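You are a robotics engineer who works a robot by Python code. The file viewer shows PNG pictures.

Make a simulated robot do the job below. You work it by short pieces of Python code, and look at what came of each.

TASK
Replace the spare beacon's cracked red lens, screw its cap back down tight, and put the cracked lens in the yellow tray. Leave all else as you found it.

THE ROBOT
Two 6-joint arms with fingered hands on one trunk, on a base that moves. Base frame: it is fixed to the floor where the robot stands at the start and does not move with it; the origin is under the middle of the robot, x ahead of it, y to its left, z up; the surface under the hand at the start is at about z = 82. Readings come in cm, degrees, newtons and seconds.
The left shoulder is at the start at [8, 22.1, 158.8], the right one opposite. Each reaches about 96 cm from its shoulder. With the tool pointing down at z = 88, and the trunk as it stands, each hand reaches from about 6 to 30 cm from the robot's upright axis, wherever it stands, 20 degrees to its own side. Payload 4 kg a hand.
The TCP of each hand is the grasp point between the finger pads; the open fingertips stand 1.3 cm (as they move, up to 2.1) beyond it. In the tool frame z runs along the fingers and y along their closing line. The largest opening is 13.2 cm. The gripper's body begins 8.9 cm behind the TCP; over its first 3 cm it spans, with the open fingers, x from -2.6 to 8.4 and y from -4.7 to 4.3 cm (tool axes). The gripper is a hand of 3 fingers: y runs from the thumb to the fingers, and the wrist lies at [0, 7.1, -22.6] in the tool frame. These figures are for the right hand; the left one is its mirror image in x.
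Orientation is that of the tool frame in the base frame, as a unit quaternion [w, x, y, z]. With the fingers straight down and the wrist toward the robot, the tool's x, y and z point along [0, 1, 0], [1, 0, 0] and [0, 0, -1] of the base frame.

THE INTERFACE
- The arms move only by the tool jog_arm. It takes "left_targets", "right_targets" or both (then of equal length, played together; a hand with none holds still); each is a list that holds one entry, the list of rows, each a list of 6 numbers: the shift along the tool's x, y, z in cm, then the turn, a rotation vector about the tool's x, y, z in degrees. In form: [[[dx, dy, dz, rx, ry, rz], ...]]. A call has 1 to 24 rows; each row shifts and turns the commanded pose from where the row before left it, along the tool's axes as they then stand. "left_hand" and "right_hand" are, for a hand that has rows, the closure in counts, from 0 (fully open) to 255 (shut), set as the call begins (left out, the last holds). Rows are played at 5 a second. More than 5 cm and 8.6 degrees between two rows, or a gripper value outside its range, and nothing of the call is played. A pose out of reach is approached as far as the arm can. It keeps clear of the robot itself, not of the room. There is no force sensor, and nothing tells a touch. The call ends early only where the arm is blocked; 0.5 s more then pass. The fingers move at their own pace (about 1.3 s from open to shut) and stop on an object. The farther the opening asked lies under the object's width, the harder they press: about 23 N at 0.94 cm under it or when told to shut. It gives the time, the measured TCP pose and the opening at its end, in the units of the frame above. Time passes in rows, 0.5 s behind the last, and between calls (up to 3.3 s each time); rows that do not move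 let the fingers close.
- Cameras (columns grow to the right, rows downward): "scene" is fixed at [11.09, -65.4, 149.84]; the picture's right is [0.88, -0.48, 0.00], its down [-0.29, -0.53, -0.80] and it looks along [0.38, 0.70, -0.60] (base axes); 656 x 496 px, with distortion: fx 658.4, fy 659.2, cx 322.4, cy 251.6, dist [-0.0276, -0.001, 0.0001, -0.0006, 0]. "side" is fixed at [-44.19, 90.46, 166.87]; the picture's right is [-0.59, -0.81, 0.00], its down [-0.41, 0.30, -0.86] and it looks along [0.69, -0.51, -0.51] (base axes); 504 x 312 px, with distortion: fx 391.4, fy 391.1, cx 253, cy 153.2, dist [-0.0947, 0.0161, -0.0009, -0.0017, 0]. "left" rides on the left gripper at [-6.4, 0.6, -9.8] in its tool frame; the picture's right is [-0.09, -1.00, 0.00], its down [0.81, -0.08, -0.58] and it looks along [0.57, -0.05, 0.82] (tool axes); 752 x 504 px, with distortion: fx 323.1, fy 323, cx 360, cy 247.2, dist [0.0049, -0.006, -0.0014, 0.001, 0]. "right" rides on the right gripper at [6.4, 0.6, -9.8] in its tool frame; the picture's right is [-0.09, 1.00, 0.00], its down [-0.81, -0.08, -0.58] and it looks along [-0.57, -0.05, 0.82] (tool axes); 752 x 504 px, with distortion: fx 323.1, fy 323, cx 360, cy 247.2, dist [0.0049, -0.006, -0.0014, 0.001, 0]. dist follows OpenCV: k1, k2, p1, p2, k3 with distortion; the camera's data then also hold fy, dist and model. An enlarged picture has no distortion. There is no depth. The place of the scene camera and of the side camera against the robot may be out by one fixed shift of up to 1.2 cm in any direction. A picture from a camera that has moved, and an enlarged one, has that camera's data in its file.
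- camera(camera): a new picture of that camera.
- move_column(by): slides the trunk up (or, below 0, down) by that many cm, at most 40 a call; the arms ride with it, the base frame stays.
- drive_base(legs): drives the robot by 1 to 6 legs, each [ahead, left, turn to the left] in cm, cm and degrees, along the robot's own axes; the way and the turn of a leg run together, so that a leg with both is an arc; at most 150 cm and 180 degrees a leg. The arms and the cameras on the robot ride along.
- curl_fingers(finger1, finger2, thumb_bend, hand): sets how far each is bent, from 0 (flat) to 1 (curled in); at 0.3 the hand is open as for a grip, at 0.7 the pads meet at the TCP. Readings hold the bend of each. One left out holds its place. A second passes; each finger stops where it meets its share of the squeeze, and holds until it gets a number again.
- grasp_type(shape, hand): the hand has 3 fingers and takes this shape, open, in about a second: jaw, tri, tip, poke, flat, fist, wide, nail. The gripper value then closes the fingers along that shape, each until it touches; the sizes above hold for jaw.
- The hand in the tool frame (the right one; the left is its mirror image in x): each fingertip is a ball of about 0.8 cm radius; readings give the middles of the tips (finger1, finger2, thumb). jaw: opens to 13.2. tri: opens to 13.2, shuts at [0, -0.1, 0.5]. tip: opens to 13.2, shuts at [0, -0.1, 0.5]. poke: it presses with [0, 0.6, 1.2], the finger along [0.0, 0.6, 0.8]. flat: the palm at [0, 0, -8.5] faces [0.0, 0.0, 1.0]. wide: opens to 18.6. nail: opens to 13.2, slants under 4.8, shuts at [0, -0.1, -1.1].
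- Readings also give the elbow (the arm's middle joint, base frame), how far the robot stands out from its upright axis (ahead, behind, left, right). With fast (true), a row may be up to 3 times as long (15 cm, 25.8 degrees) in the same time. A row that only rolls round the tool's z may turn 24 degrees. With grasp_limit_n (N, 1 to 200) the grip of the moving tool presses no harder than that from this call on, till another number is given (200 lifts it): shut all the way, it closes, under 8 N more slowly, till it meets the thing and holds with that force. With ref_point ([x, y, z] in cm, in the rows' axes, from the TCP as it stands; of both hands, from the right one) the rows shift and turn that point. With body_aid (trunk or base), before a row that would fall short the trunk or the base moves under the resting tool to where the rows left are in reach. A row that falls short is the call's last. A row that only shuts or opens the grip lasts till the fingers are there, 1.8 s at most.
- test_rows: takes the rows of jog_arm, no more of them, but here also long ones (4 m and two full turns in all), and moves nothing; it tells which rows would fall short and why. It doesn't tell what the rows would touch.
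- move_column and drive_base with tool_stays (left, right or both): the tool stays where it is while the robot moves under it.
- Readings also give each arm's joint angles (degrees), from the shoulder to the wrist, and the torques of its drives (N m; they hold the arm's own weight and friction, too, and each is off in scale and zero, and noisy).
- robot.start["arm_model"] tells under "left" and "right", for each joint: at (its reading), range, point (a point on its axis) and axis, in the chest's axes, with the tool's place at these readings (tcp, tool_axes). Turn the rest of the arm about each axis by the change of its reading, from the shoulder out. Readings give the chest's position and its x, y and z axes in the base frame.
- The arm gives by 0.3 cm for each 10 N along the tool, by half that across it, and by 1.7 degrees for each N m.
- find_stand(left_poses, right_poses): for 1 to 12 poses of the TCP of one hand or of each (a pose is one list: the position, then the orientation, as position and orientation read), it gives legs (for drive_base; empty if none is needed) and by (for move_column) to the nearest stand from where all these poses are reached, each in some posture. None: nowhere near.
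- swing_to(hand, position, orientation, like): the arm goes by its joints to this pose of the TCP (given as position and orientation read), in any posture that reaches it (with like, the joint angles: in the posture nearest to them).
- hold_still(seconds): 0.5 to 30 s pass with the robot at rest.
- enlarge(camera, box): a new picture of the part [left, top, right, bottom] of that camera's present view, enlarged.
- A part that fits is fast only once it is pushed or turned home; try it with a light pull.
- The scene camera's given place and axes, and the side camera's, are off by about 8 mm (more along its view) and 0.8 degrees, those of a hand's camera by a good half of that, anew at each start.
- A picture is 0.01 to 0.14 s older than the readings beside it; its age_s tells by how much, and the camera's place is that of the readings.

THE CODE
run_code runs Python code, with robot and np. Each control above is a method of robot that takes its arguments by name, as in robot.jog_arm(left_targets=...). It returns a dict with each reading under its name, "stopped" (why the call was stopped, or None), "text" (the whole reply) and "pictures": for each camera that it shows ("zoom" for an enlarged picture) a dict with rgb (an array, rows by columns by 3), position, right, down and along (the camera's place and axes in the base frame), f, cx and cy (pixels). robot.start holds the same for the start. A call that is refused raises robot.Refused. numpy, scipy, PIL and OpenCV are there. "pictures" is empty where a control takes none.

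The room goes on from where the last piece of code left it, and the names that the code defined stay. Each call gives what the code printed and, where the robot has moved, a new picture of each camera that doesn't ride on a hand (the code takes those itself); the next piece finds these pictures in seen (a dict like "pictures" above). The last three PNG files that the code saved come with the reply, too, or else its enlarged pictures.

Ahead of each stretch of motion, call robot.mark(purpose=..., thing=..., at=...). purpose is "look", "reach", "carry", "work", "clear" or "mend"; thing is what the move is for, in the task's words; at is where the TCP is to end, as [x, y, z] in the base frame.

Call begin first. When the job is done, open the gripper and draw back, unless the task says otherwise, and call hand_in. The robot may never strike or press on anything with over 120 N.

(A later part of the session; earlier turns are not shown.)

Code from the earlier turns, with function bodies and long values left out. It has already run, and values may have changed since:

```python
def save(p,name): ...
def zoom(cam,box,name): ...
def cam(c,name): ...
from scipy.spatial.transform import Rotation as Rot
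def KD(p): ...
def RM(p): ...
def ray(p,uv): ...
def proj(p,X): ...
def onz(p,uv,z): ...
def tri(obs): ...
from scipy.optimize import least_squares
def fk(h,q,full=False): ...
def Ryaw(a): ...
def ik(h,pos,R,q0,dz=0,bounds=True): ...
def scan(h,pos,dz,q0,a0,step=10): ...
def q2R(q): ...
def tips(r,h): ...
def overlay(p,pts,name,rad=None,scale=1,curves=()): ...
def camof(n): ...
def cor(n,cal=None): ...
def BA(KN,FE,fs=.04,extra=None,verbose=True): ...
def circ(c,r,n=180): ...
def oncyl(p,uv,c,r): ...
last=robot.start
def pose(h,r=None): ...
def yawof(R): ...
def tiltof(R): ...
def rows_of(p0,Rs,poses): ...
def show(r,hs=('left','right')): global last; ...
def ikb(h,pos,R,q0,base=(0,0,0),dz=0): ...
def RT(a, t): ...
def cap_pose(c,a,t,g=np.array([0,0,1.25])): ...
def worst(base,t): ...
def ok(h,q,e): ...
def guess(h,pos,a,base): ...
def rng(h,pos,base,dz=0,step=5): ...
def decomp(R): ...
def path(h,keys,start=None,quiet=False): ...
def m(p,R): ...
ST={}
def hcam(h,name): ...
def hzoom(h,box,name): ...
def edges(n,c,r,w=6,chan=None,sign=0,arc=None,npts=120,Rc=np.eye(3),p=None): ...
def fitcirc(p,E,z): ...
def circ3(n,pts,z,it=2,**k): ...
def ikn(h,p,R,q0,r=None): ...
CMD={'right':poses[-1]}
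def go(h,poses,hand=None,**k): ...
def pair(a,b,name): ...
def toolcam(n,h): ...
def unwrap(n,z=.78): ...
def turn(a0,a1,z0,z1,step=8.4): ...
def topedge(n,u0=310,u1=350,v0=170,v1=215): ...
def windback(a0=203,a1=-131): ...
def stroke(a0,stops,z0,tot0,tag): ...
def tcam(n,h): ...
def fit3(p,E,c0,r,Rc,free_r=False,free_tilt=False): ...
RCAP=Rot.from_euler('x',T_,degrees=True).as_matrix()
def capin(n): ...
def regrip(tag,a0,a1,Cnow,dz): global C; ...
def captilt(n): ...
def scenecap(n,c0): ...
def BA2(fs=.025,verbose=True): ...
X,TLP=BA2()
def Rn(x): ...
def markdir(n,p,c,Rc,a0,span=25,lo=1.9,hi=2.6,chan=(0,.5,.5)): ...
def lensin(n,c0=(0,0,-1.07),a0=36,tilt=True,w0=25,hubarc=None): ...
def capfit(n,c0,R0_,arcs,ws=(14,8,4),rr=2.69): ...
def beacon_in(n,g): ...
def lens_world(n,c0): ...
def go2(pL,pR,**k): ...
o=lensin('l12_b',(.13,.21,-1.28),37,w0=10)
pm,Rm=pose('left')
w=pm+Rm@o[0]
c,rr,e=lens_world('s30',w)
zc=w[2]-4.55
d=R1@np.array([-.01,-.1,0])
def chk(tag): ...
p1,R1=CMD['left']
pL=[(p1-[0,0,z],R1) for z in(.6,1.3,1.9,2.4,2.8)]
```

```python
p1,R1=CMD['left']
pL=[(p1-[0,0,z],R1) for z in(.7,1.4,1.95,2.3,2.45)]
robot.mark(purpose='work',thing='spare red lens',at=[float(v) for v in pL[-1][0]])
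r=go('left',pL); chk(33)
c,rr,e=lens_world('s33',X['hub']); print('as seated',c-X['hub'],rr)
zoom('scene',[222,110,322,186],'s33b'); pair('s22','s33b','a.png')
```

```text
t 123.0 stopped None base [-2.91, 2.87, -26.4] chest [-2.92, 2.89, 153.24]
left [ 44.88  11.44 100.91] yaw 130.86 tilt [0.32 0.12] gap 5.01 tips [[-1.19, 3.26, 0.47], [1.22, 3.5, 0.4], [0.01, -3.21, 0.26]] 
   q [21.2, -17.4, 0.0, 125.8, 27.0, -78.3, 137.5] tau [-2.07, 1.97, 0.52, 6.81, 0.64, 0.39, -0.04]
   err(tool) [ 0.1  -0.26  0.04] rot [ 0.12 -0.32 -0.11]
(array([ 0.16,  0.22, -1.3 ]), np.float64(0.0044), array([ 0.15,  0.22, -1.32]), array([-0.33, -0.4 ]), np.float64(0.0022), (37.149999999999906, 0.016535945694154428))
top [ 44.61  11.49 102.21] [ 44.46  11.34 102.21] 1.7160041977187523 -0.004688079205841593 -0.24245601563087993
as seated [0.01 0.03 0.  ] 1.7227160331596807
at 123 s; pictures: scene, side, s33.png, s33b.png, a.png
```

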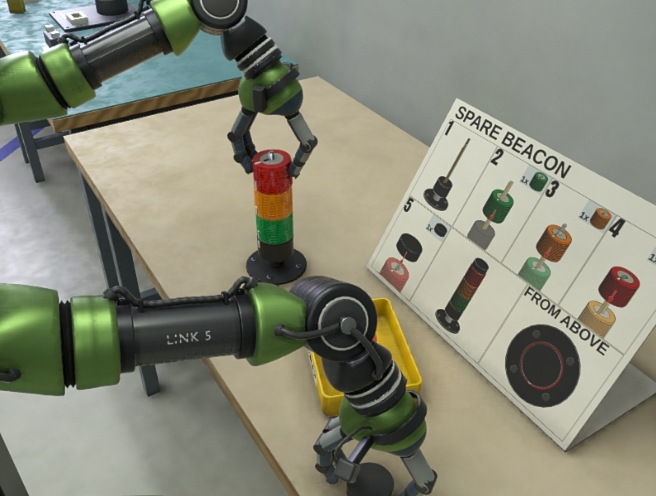

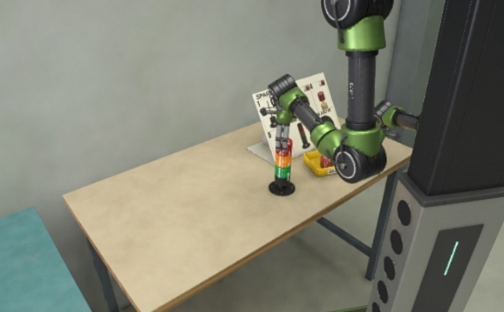

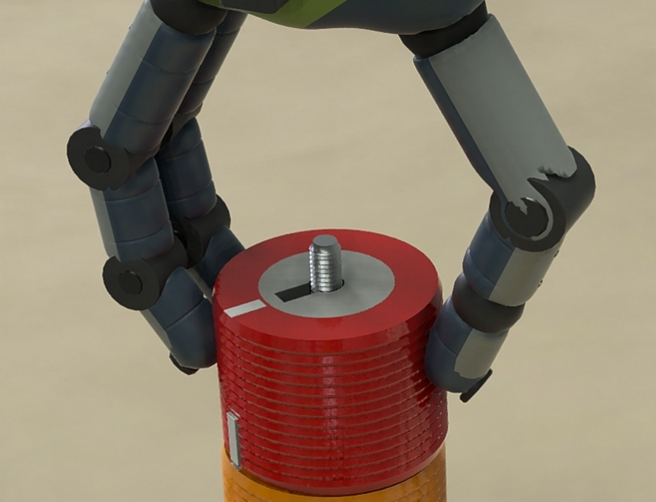

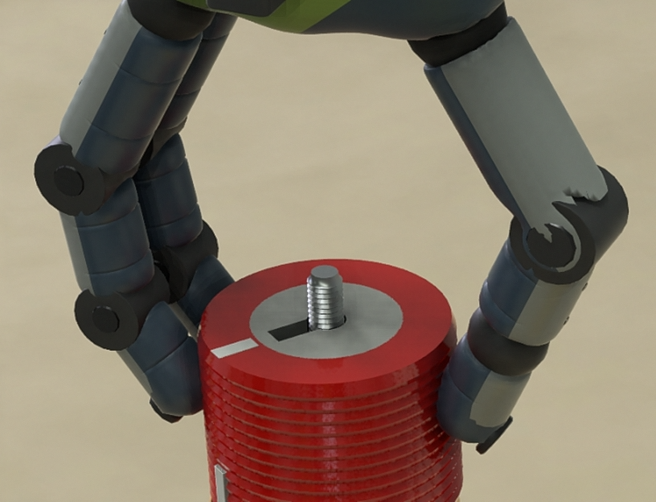

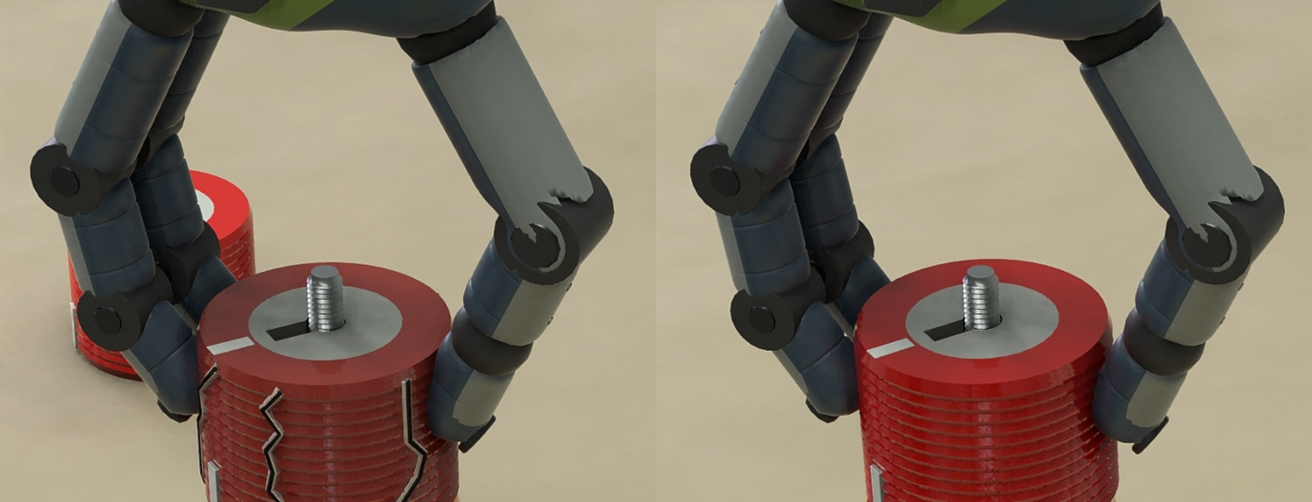

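```python
p1,R1=CMD['right']; pR=(p1-[0,0,.28],RT(125.5,2.6))
robot.mark(purpose='reach',thing='cap',at=[float(v) for v in pR[0]])
r=go2([CMD['left']]*2,[pR]*2,left_hand=95)
hzoom('right',[200,100,540,340],'r24_b'); print(capfit('r24_b',(-.03,0,-.2),np.eye(3),[(-60,45),(130,235)])[:3])
r=go('right',[pR],255,grasp_limit_n=200)
hzoom('right',[200,100,540,340],'r25_b'); c,t,e,Rc=capfit('r25_b',(-.03,0,-.2),np.eye(3),[(-60,45),(130,235)]); print(c,t,e,((np.array(last['right_fingertips'])-c)@Rc)[:,2])
pair('r24_b','r25_b','a.png')
```

```text
t 124.0 stopped None base [-2.92, 2.87, -26.4] chest [-2.86, 3.02, 153.3]
left [ 44.76  11.43 100.72] yaw 130.6 tilt [0.32 0.12] gap 7.47 tips [[-1.17, 4.48, 0.52], [1.23, 4.6, 0.6], [-0.06, -4.52, 0.43]] 
   q [21.2, -17.4, 0.0, 125.6, 27.0, -78.2, 137.5] tau [-1.82, 1.81, 0.72, 7.53, 0.35, 0.41, -0.21]
right [ 36.36 -31.1   83.58] yaw 125.06 tilt [-1.56  2.27] gap 6.61 tips [[1.11, 4.03, 0.57], [-1.18, 4.09, 0.51], [-0.01, -4.24, 0.3]] 
   q [-17.8, 3.2, 0.0, 77.2, -31.5, -56.9, -121.6] tau [0.57, 8.03, -1.81, 9.56, 0.32, 0.39, 0.42]
(array([ 0.01,  0.05, -0.07]), array([-1.01, -2.82]), np.float64(0.0037))
t 125.6 stopped None base [-2.91, 2.87, -26.4] chest [-2.97, 2.94, 153.24]
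right [ 36.38 -31.06  83.58] yaw 125.17 tilt [-1.52  2.52] gap 4.61 tips [[1.21, 2.99, 0.51], [-1.2, 2.82, 0.53], [0.1, -3.27, 0.25]] 
   q [-17.8, 3.2, 0.0, 77.1, -31.3, -56.8, -121.7] tau [0.92, 8.62, -1.68, 9.73, 0.35, 0.14, 0.26]
   err(tool) [ 0.13  0.03 -0.11] rot [-0.34 -0.23  0.33]
[ 0.08 -0.07 -0.18] [-0.88 -2.9 ] 0.0045 [0.51 0.58 0.59]
at 126 s; pictures: scene, side, r24_b.png, r25_b.png, a.png
```

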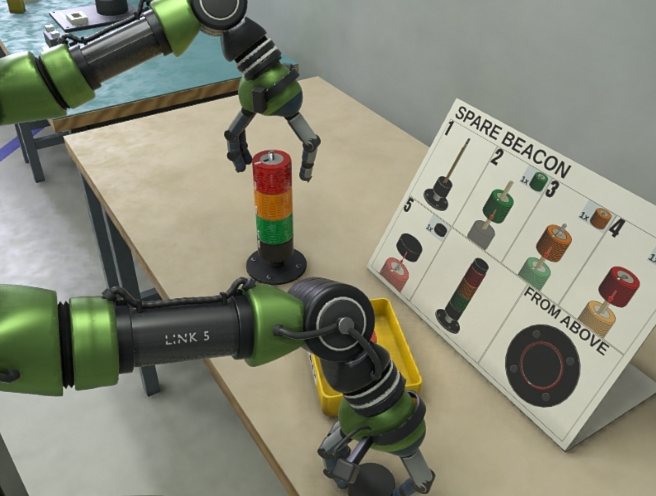

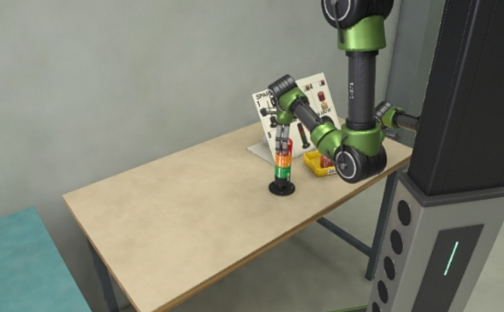

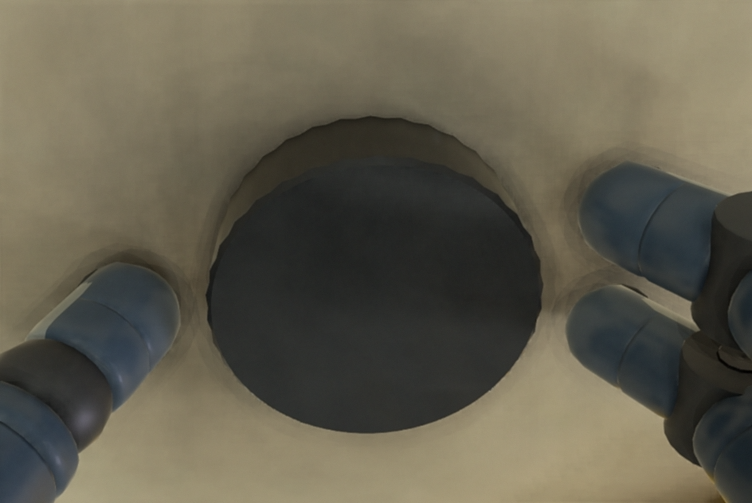

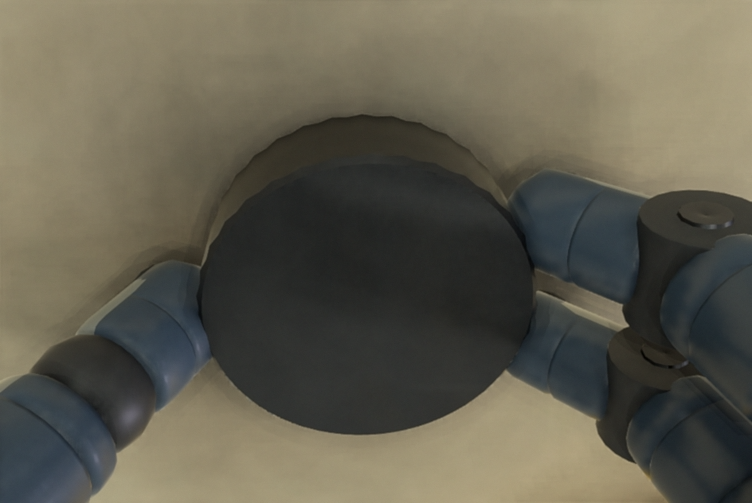

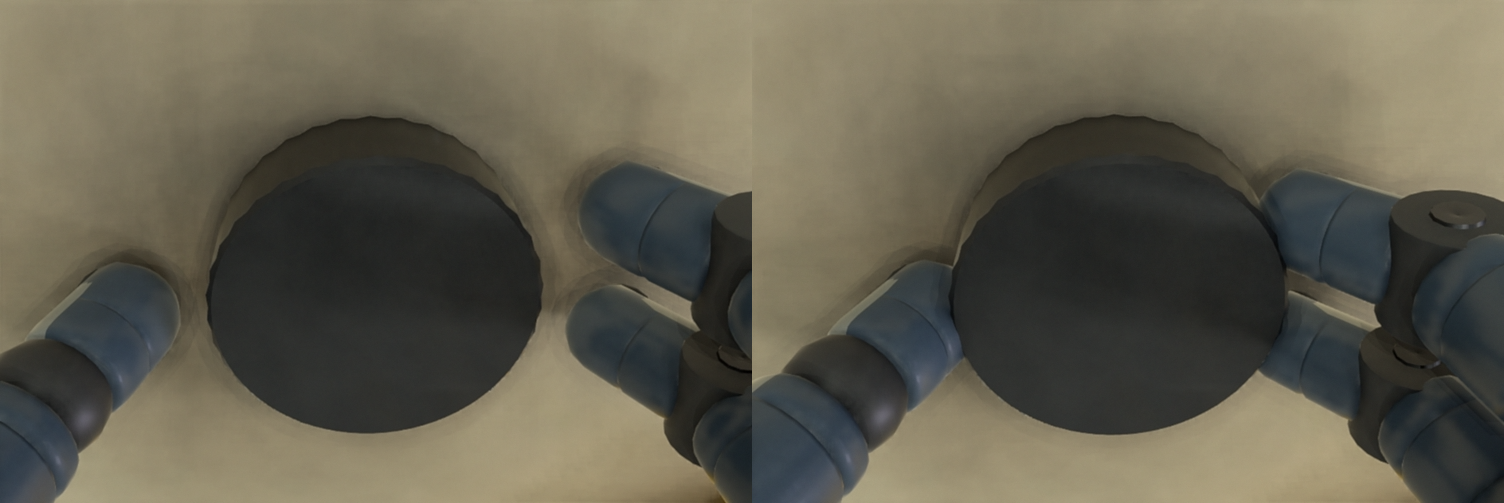

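```python
robot.mark(purpose='carry',thing='cap',at=[36.4,-31.1,89.2])
r=robot.move_column(by=5.6); show(r); print(r['trunk travel left (down, up)'])
T_=4.6; G=np.array([.04,-.11,.6]); C=np.array([44.56,11.56,105.0])
pe,Re=cap_pose(C,201,T_,G)
pr,Rr=pose('right'); pl,Rl=pose('left')
rowsR,posesR=path('right',[(3,[36.6,-27.5,95.5],133,3),(7,[38.5,-14.5,104],157,3.8),(12,[42.6,4.5,107.6],188,4.4),(15,pe+[-.2,-.6,1.3],199,T_),(17,pe,201,T_)],start=(pr,Rr))
rowsL,posesL=path('left',[(3,[46,18,107.5],128,0),(9,[50.5,35,106],122,0),(14,[52,42,103],118,0),(17,[52,42.5,102.5],118,0)],start=(pl,Rl))
tx=robot.test_rows(right_targets=[rowsR],left_targets=[rowsL])['text']; print(tx); assert 'every row' in tx
robot.mark(purpose='carry',thing='cap',at=[float(v) for v in pe])
r=robot.jog_arm(right_targets=[rowsR],left_targets=[rowsL],left_hand=0); show(r)
CMD['right']=posesR[-1]; CMD['left']=posesL[-1]; print(pe)
hzoom('right',[200,60,540,340],'r26_b'); c,t,e,Rc=capfit('r26_b',(.08,-.07,-.18),np.eye(3),[(-60,45),(130,235)]); print(c,t,e)
zoom('scene',[222,110,322,186],'s34'); ST['s34']=last
zoom('side',[244,110,328,162],'d34'); ST['d34']=last
```

```text
t 126.9 stopped None base [-2.91, 2.87, -26.4] chest [-2.71, 2.89, 158.63]
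left [ 44.84  11.4  106.22] yaw 130.6 tilt [0.32 0.12] gap 8.26 tips [[-1.16, 4.88, 0.51], [1.19, 4.88, 0.51], [-0.08, -5.03, 0.45]] 
   q [21.2, -17.4, 0.0, 125.8, 27.0, -78.4, 137.5] tau [-1.06, 3.02, 0.89, 7.98, 0.33, 0.13, -0.11]
right [ 36.26 -31.13  88.93] yaw 125.06 tilt [-1.7   2.71] gap 4.65 tips [[1.21, 2.99, 0.51], [-1.2, 2.82, 0.53], [0.1, -3.27, 0.25]] 
   q [-17.6, 3.2, 0.0, 77.1, -31.0, -57.0, -122.1] tau [1.68, 9.13, -1.69, 12.16, -0.25, 0.37, 0.18]
[-84.0, 0.0]
right rows 17 max step 4.34 6.75
left rows 17 max step 3.32 1.06
every row is in reach
left fingertips at the last pose, as now bent (base frame): [[50.5, 47.5, 102.1], [48.4, 46.3, 102.1], [54.1, 38.2, 102.2]]
right fingertips at the last pose, as now bent (base frame): [[42.0, 9.5, 105.1], [41.3, 11.8, 105.0], [47.4, 12.9, 104.7]]
t 131.4 stopped None base [-2.91, 2.87, -26.4] chest [-2.64, 3.06, 158.55]
left [ 51.77  42.65 102.46] yaw 118.49 tilt [ 0.14 -0.08] gap 13.1 tips [[-1.21, 7.4, 0.59], [1.2, 7.42, 0.47], [-0.03, -7.51, 0.39]] 
   q [67.4, 10.8, 0.0, 90.0, 41.0, -106.2, 87.5] tau [-1.49, 10.78, 0.77, 7.54, 0.49, -0.08, -0.16]
right [ 44.5   11.71 105.29] yaw -159.05 tilt [-4.38 -2.13] gap 4.57 tips [[1.21, 2.99, 0.51], [-1.2, 2.82, 0.53], [0.1, -3.27, 0.25]] 
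   q [-60.3, 26.0, 0.0, 73.6, -8.3, -65.3, -166.2] tau [1.17, 15.04, -1.73, 12.61, 0.05, 0.43, 0.21]
[ 44.49  11.58 105.61]
[ 0.09 -0.05 -0.21] [-0.53 -3.1 ] 0.0042
at 131 s; pictures: scene, side, r26_b.png, s34.png, d34.png
```

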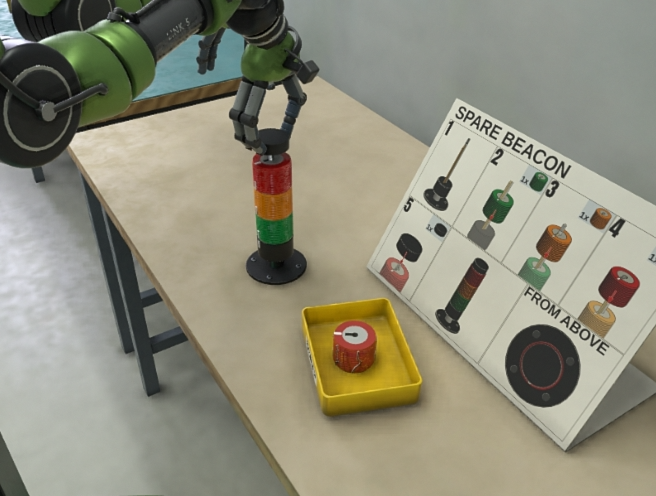

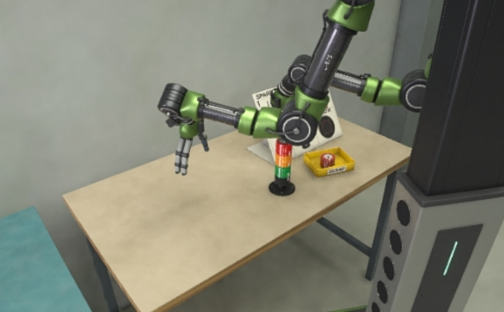

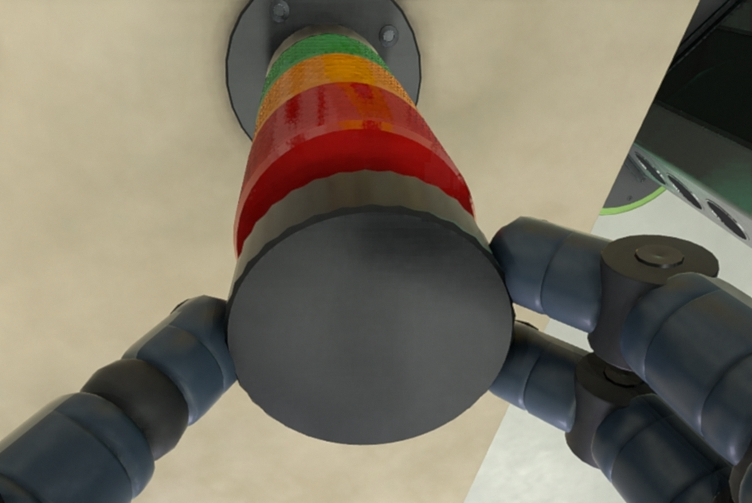

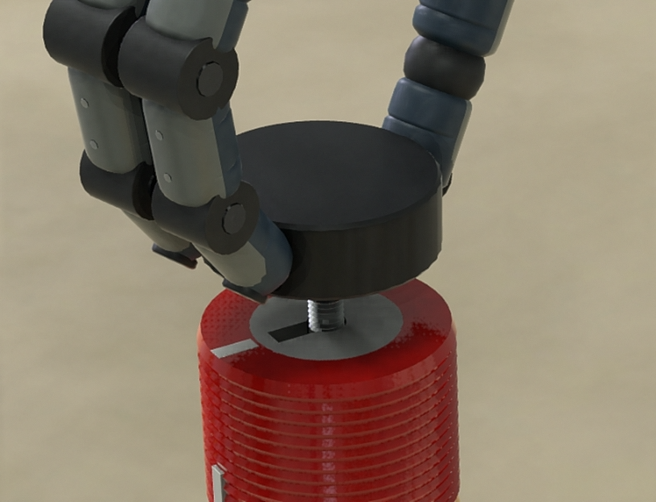

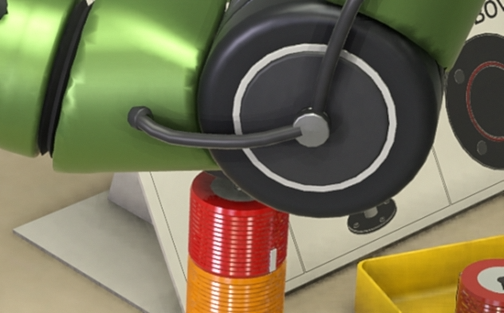

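```python
def rim_in(n,z,lean):
    """beacon axis (lens top rim) in the right tool frame; z = lens top below the TCP"""
    p=tcam(n,'right'); Rc=Rot.from_euler('x',lean,degrees=True).as_matrix(); c=Rc@np.array([0.05,0,z])
    for w in (9,5,3):
        E=edges(n,c,2.8,w=w,sign=1,chan=[0,1,1],arc=[(-58,58)],npts=480,Rc=Rc,p=p)
        o=p['position']; rs=np.array([ray(p,e)[1] for e in E]); nr=Rc[:,2]; Q=(o+rs*(((c-o)@nr)/(rs@nr))[:,None])@Rc
        s=least_squares(lambda x:np.hypot(Q[:,0]-x[0],Q[:,1]-x[1])-2.8,(c@Rc)[:2],loss='cauchy',f_scale=.02); c=Rc@np.r_[s.x,z]
    return c@Rc,round(float(np.median(abs(s.fun))),4),Rc
def scap(n,z):
    p=cor(n); c=np.r_[X['hub'][:2],z]
    for w in (9,4):
        E=edges(n,c,2.69,w=w,sign=1,arc=[(-40,5),(45,100)],npts=360,p=p); Q=np.array([onz(p,e,z) for e in E])
        s=least_squares(lambda x:np.hypot(Q[:,0]-x[0],Q[:,1]-x[1])-2.69,c[:2],loss='cauchy',f_scale=.02); c=np.r_[s.x,z]
    d=c-X['hub']; return round(d@[.917,-.398,0],3),round(d@[.398,.917,0],3),round(float(np.median(abs(s.fun))),4)
for n,sn,rise in [('r13_b','s13',.235),('r15_2','s15_2',.35),('r17_1','s17_1',.465),('r26_b','s34',1.72)]:
    c,t,e,Rc=capfit(n,(.05,.1,-.3),RCAP,[(-60,45),(130,235)]); lean=4.8
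    Rl_=Rot.from_euler('x',lean,degrees=True).as_matrix(); top=c@Rl_; hole=(c+Rc[:,2]*1.72)@Rl_
    a,e2,_=rim_in(n,top[2]+1.74+rise,lean)
    print(n,'top',top,'hole',hole,'axis',a,e2,'axis-top',(a-top)[:2],'axis-hole',(a-hole)[:2],'| scene',scap(sn,103.8+rise))
```

```text
r13_b top [ 0.01  0.1  -0.21] hole [-0.01  0.09  1.51] axis [0.01 0.09 1.76] 0.004 axis-top [-0.   -0.01] axis-hole [ 0.02 -0.  ] | scene (np.float64(-0.028), np.float64(0.011), 0.0134)
r15_2 top [ 0.06 -0.02 -0.3 ] hole [ 0.04 -0.01  1.42] axis [ 0.06 -0.02  1.79] 0.004 axis-top [-0.  0.] axis-hole [ 0.02 -0.  ] | scene (np.float64(-0.004), np.float64(0.016), 0.0017)
r17_1 top [ 0.04  0.15 -0.37] hole [0.01 0.16 1.35] axis [0.03 0.16 1.83] 0.0001 axis-top [-0.01  0.  ] axis-hole [ 0.03 -0.  ] | scene (np.float64(-0.016), np.float64(0.021), 0.0135)
r26_b top [ 0.09 -0.06 -0.2 ] hole [ 0.07 -0.01  1.51] axis [ 0.22 -0.01  3.26] 0.0032 axis-top [0.13 0.05] axis-hole [0.15 0.  ] | scene (np.float64(-0.11), np.float64(0.244), 0.0104)
at 131 s; pictures: none, as the robot has not moved
```

```python
C=C+CMD['right'][1]@np.array([.125,.01,0]); C[2]=105.0
poses=[cap_pose(C-[0,0,z],201,T_,G) for z in (.1,.35,.7,1.0,1.2,1.3)]
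robot.mark(purpose='carry',thing='cap',at=[float(v) for v in poses[-1][0]])
r=go('right',poses); C=C-[0,0,1.3]
def look(tag):
    n=f's{tag}'; zoom('scene',[222,110,322,186],n); ST[n]=last; hzoom('right',[200,100,540,340],f'r{tag}')
    e=topedge(n,310,350,150,210); c,t,_,Rc=capfit(f'r{tag}',(.05,0,-.3),RCAP,[(-60,45),(130,235)])
    print('edge',round(e,2),'= degrees short of first seat',round((193.8-e)/.01385),'| cap in hand',c,t); return e
look(35); pair('s18','s35','a.png')
```

```text
t 132.9 stopped None base [-2.91, 2.87, -26.3] chest [-2.62, 3.1, 158.55]
right [ 44.48  11.61 103.99] yaw -159.05 tilt [-4.41 -1.97] gap 4.61 tips [[1.21, 2.99, 0.51], [-1.2, 2.82, 0.53], [0.1, -3.27, 0.25]] 
   q [-60.1, 25.8, 0.0, 71.9, -8.3, -63.3, -166.0] tau [0.56, 14.08, -1.73, 11.84, -0.41, 0.11, 0.13]
   err(tool) [-0.16 -0.04  0.31] rot [-0.23  0.26  0.05]
edge 171.9 = degrees short of first seat 1581 | cap in hand [ 0.09 -0.06 -0.22] [-1.33 -3.12]
at 133 s; pictures: scene, side, s35.png, r35.png, a.png
```

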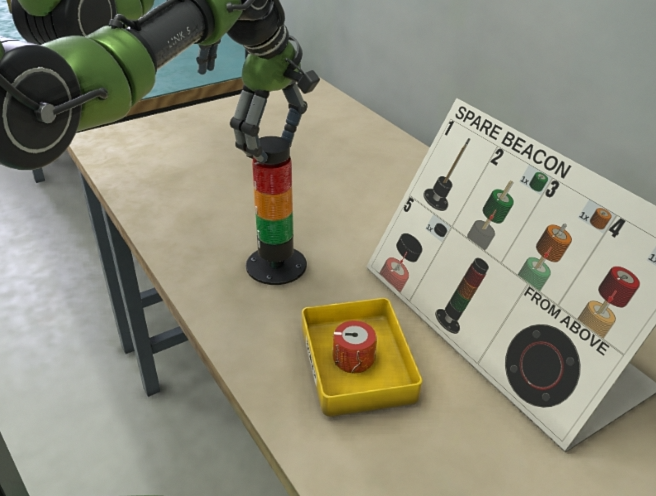

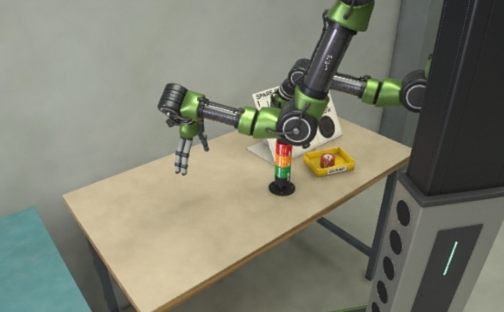

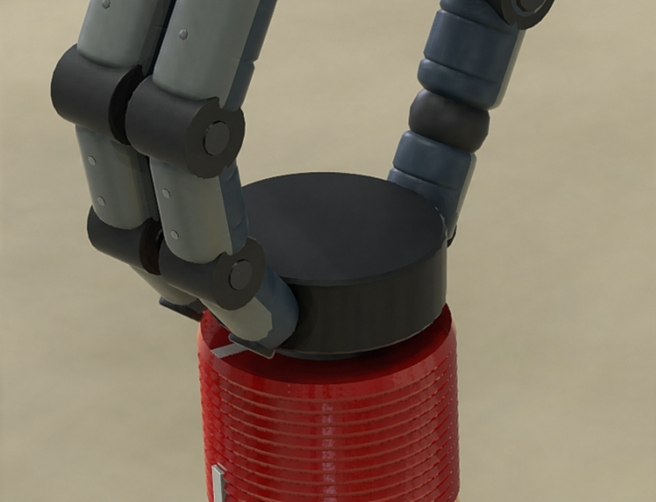

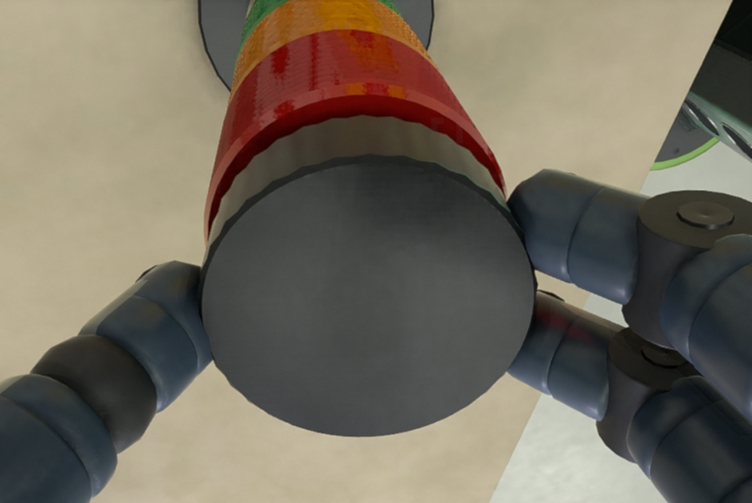

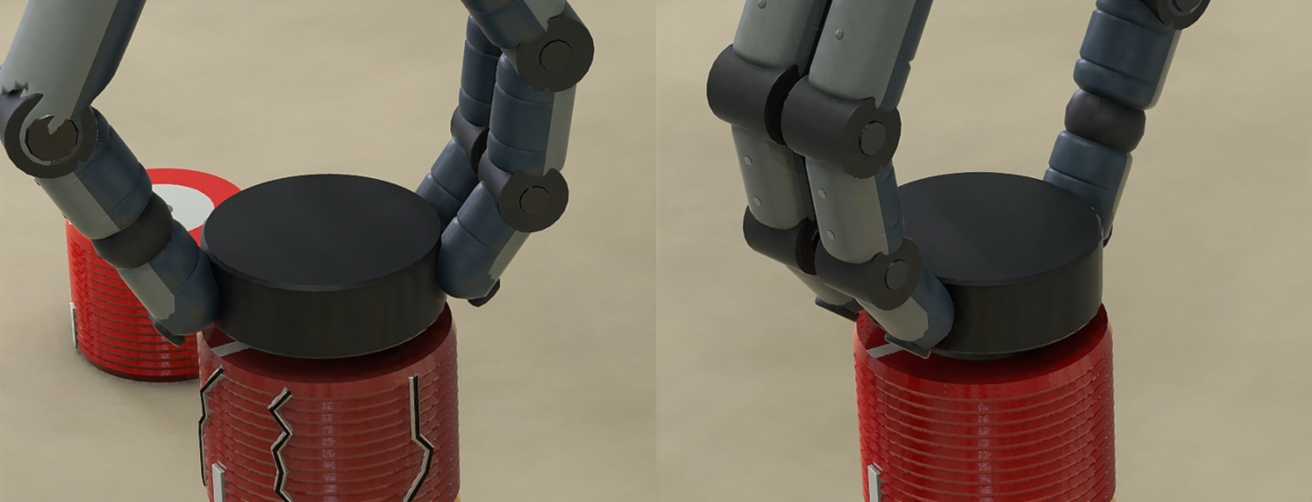

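```python
poses=turn(201,191,-.08,-.12,step=5)+turn(191,68,-.12,-.165)
tx=robot.test_rows(right_targets=[rows_of(*CMD['right'],poses)])['text']; assert 'every row' in tx,tx
robot.mark(purpose='work',thing='cap',at=[float(v) for v in poses[-1][0]])
r=go('right',poses); look(36); pair('s35','s36','a.png')
```

```text
t 136.7 stopped None base [-2.92, 2.87, -26.4] chest [-2.66, 3.06, 158.55]
right [ 44.71  11.54 103.92] yaw 68.09 tilt [1.73 3.52] gap 4.58 tips [[1.21, 2.99, 0.51], [-1.2, 2.82, 0.53], [0.1, -3.27, 0.25]] 
   q [-61.9, 49.4, 0.0, 30.1, -20.0, -109.6, -34.2] tau [0.92, 17.27, -1.6, 9.56, 0.22, 0.2, 0.33]
   err(tool) [-0.03  0.06  0.23] rot [ 0.69 -0.29 -0.09]
edge 176.66 = degrees short of first seat 1238 | cap in hand [-0.03 -0.1  -0.13] [-0.16 -1.94]
at 137 s; pictures: scene, side, s36.png, r36.png, a.png
```

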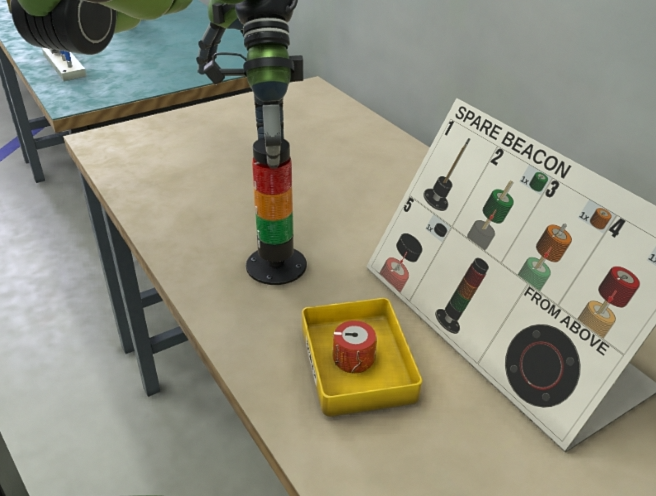

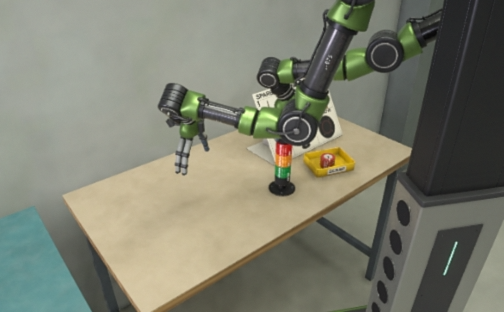

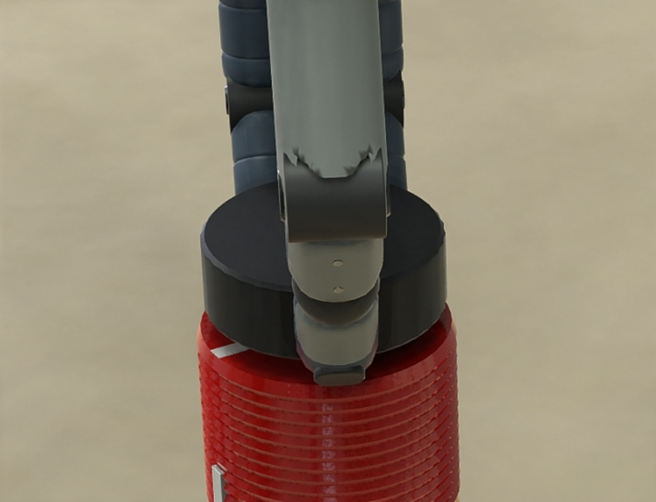

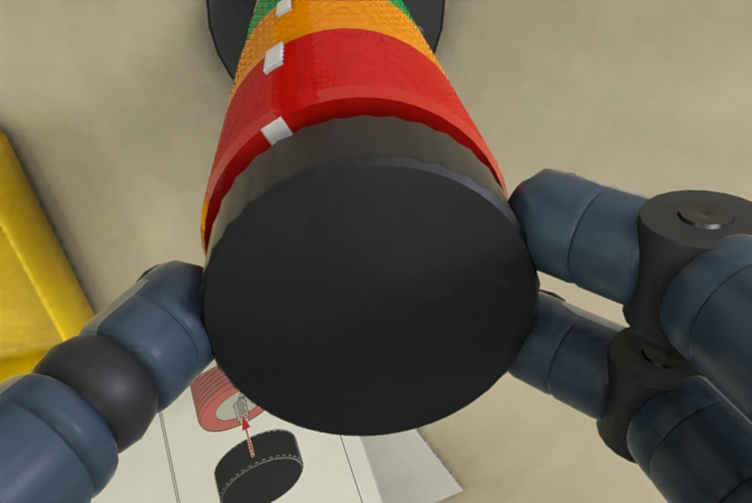

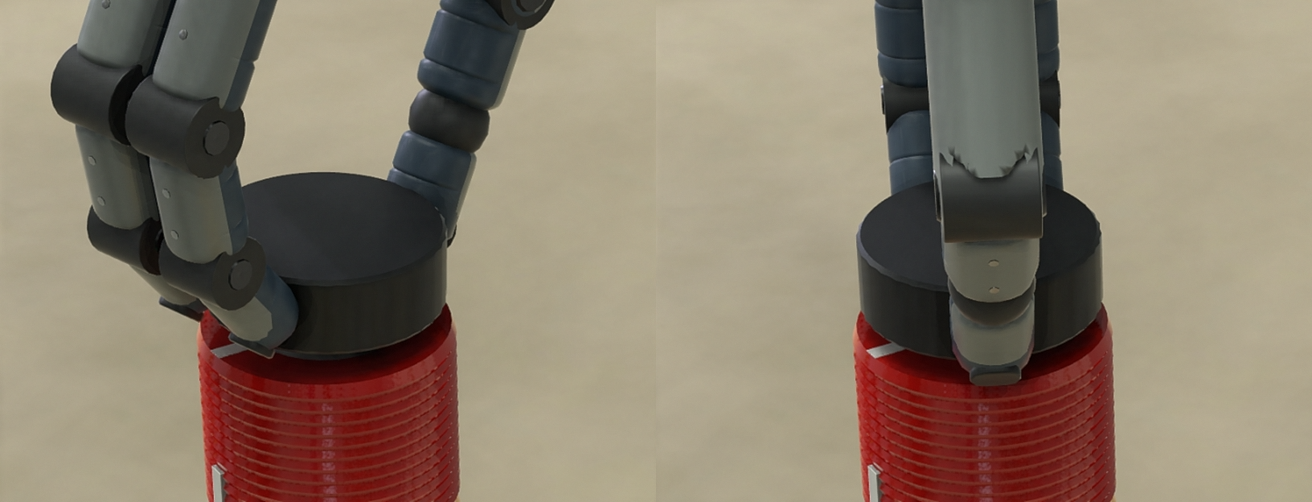

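```python
poses=turn(68,-131,-.165,-.2)
tx=robot.test_rows(right_targets=[rows_of(*CMD['right'],poses)])['text']; assert 'every row' in tx,tx
robot.mark(purpose='work',thing='cap',at=[float(v) for v in poses[-1][0]])
r=go('right',poses); look(37); pair('s9','s37','a.png')
for n,rise in [('s9',.116),('s35',.5),('s36',.45),('s37',.4)]: print(n,scap(n,103.8+rise))
```

```text
t 142.1 stopped None base [-2.91, 2.87, -26.4] chest [-2.66, 3.14, 158.66]
right [ 44.5   11.54 103.94] yaw -130.89 tilt [-3.09 -3.37] gap 4.57 tips [[1.21, 2.99, 0.51], [-1.2, 2.82, 0.53], [0.1, -3.27, 0.25]] 
   q [-57.4, 25.8, 0.0, 71.5, 11.7, -63.6, 159.9] tau [1.13, 13.45, -1.58, 11.08, 0.07, -0.31, 0.34]
   err(tool) [-0.1  -0.09  0.16] rot [ 0.02 -0.12 -0.11]
edge 177.14 = degrees short of first seat 1203 | cap in hand [ 0.09 -0.02 -0.19] [-0.39 -4.66]
s9 (np.float64(-0.022), np.float64(-0.01), 0.0249)
s35 (np.float64(-0.05), np.float64(0.13), 0.0125)
s36 (np.float64(-0.027), np.float64(0.009), 0.0228)
s37 (np.float64(-0.017), np.float64(-0.048), 0.024)
at 142 s; pictures: scene, side, s37.png, r37.png, a.png
```

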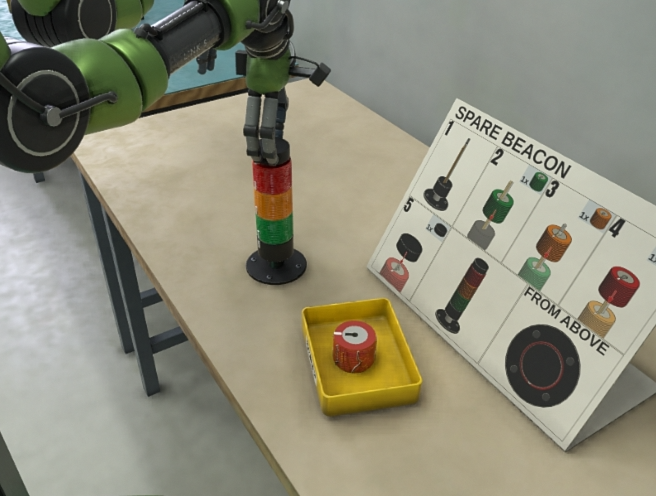

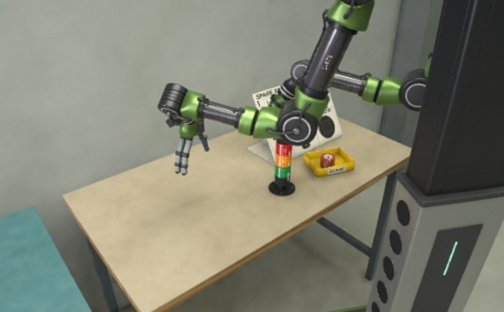

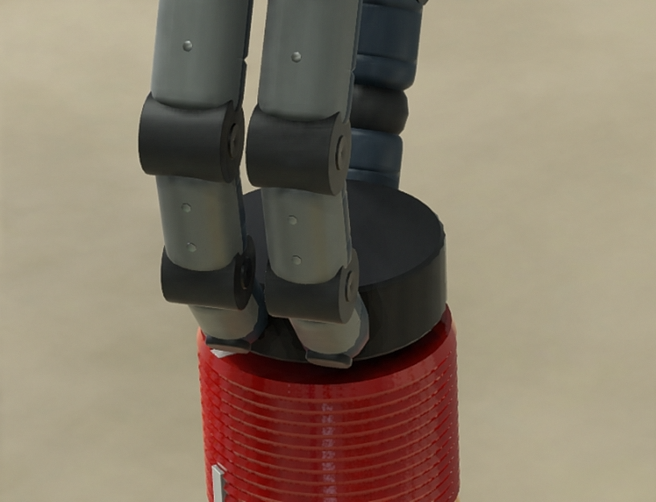

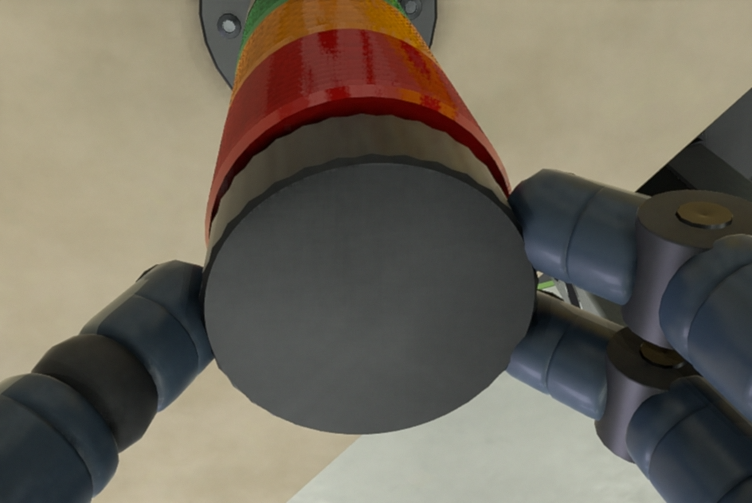

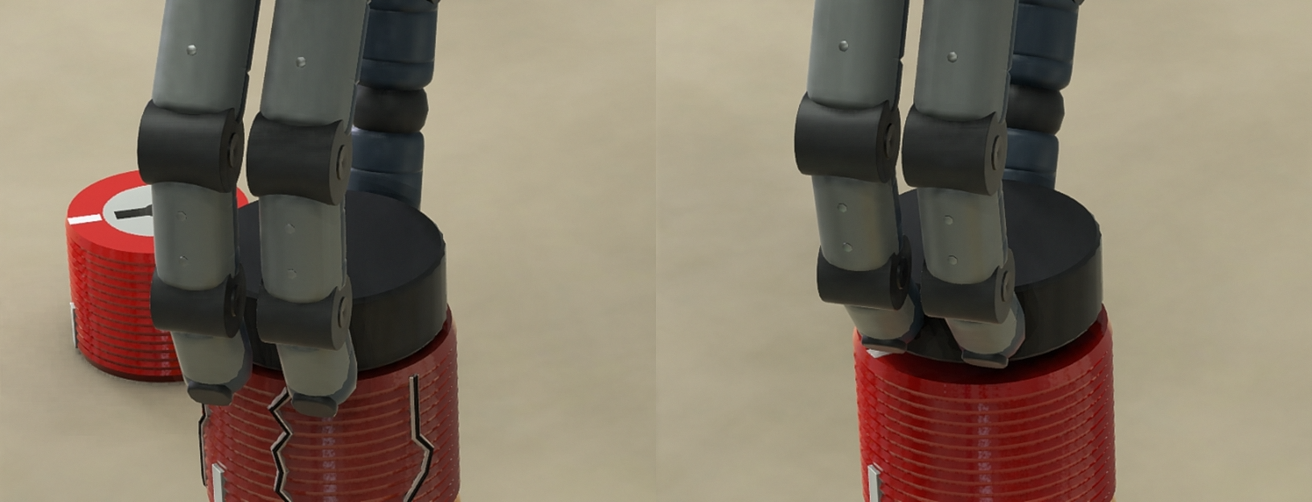

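```python
p1,R1=CMD['right']; Cx=p1+R1@np.array([.04,-.06,.48])
T_=5; G=np.array([0,0,.48]); REF2=np.array([.04,.08,-.36])
def regrip2(tag,Cnew,a0=-131,a1=203):
    global C
    C=np.array(Cnew,float); poses=windback(a0,a1); poses[0]=CMD['right']
    robot.mark(purpose='reach',thing='cap',at=[float(v) for v in poses[-1][0]])
    go('right',poses,110,fast=True)
    n=f's{tag}'; zoom('scene',[222,110,322,186],n); ST[n]=last; hzoom('right',[200,100,540,340],f'r{tag}')
    e=topedge(n,310,350,150,210); c,t,res,Rc=capfit(f'r{tag}',REF2,RCAP,[(-60,45),(130,235)],ws=(18,8,4))
    d=CMD['right'][1]@(c-REF2); print('edge',round(e,2),'short of first seat',round((193.8-e)/.01385),'cap in hand',c,t,res,'corr',d)
    if res<.01 and np.linalg.norm(d)<.45: C=C+d
    return e
def screw(a0=203,a1=-131):
    z=lambda a:-(a0-a)*.125/360
    am=a0-20*8.35
    if am<=a1: am=a1
    poses=[cap_pose(C,a0,T_,G)]*3+turn(a0,am,0,z(am))
    robot.mark(purpose='work',thing='cap',at=[float(v) for v in cap_pose(C+[0,0,z(a1)],a1,T_,G)[0]])
    r=go('right',poses,255)
    if am>a1 and not r['stopped']: r=go('right',turn(am,a1,z(am),z(a1)))
    return C+[0,0,z(a1)]
e=regrip2(38,Cx)
assert 175.5<e<181
Cx=screw(); look(39); pair('s38','s39','a.png')
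```

```text
t 147.8 stopped None base [-2.91, 2.87, -26.4] chest [-2.81, 3.1, 158.65]
right [ 44.47  11.55 103.81] yaw -156.99 tilt [-4.85 -2.56] gap 7.49 tips [[1.18, 4.46, 0.54], [-1.18, 4.5, 0.47], [-0.01, -4.77, 0.41]] 
   q [-60.0, 26.1, 0.0, 70.9, -7.0, -63.0, -168.4] tau [1.03, 15.8, -1.72, 11.73, 0.07, 0.53, 0.33]
   err(tool) [-0.17  0.05  0.3 ] rot [-0.47  0.46 -0.01]
edge 178.3 short of first seat 1119 cap in hand [-0.02 -0.06 -0.27] [-1.03 -5.51] 0.0048 corr [ 0.1   0.11 -0.11]
t 153.0 stopped None base [-2.91, 2.87, -26.4] chest [-2.53, 3.01, 158.56]
right [ 44.61  11.52 103.73] yaw 35.71 tilt [3.81 2.16] gap 4.61 tips [[1.12, 3.02, 0.5], [-1.21, 2.84, 0.52], [0.06, -3.16, 0.27]] 
   q [-59.3, 54.1, 0.0, 20.3, -2.2, -109.9, -2.7] tau [-1.53, 20.17, -1.79, 12.02, 1.69, 0.34, -0.14]
   err(tool) [ 0.04 -0.02  0.21] rot [ 0.64 -0.49  0.29]
t 157.5 stopped None base [-2.91, 2.87, -26.4] chest [-2.74, 3.31, 158.62]
right [ 44.55  11.75 103.69] yaw -130.9 tilt [-3.44 -3.97] gap 4.58 tips [[1.16, 3.16, 0.45], [-1.21, 2.84, 0.52], [0.0, -3.08, 0.36]] 
   q [-57.6, 26.4, 0.0, 70.2, 11.3, -63.5, 159.9] tau [1.46, 16.41, -1.4, 14.08, -0.22, 0.33, 0.21]
   err(tool) [-0.24 -0.08  0.18] rot [-0.26  0.01 -0.1 ]
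edge 155.13 = degrees short of first seat 2792 | cap in hand [ 0.11  0.17 -0.31] [-0.6  -5.31]
at 157 s; pictures: scene, side, s39.png, r39.png, a.png
```

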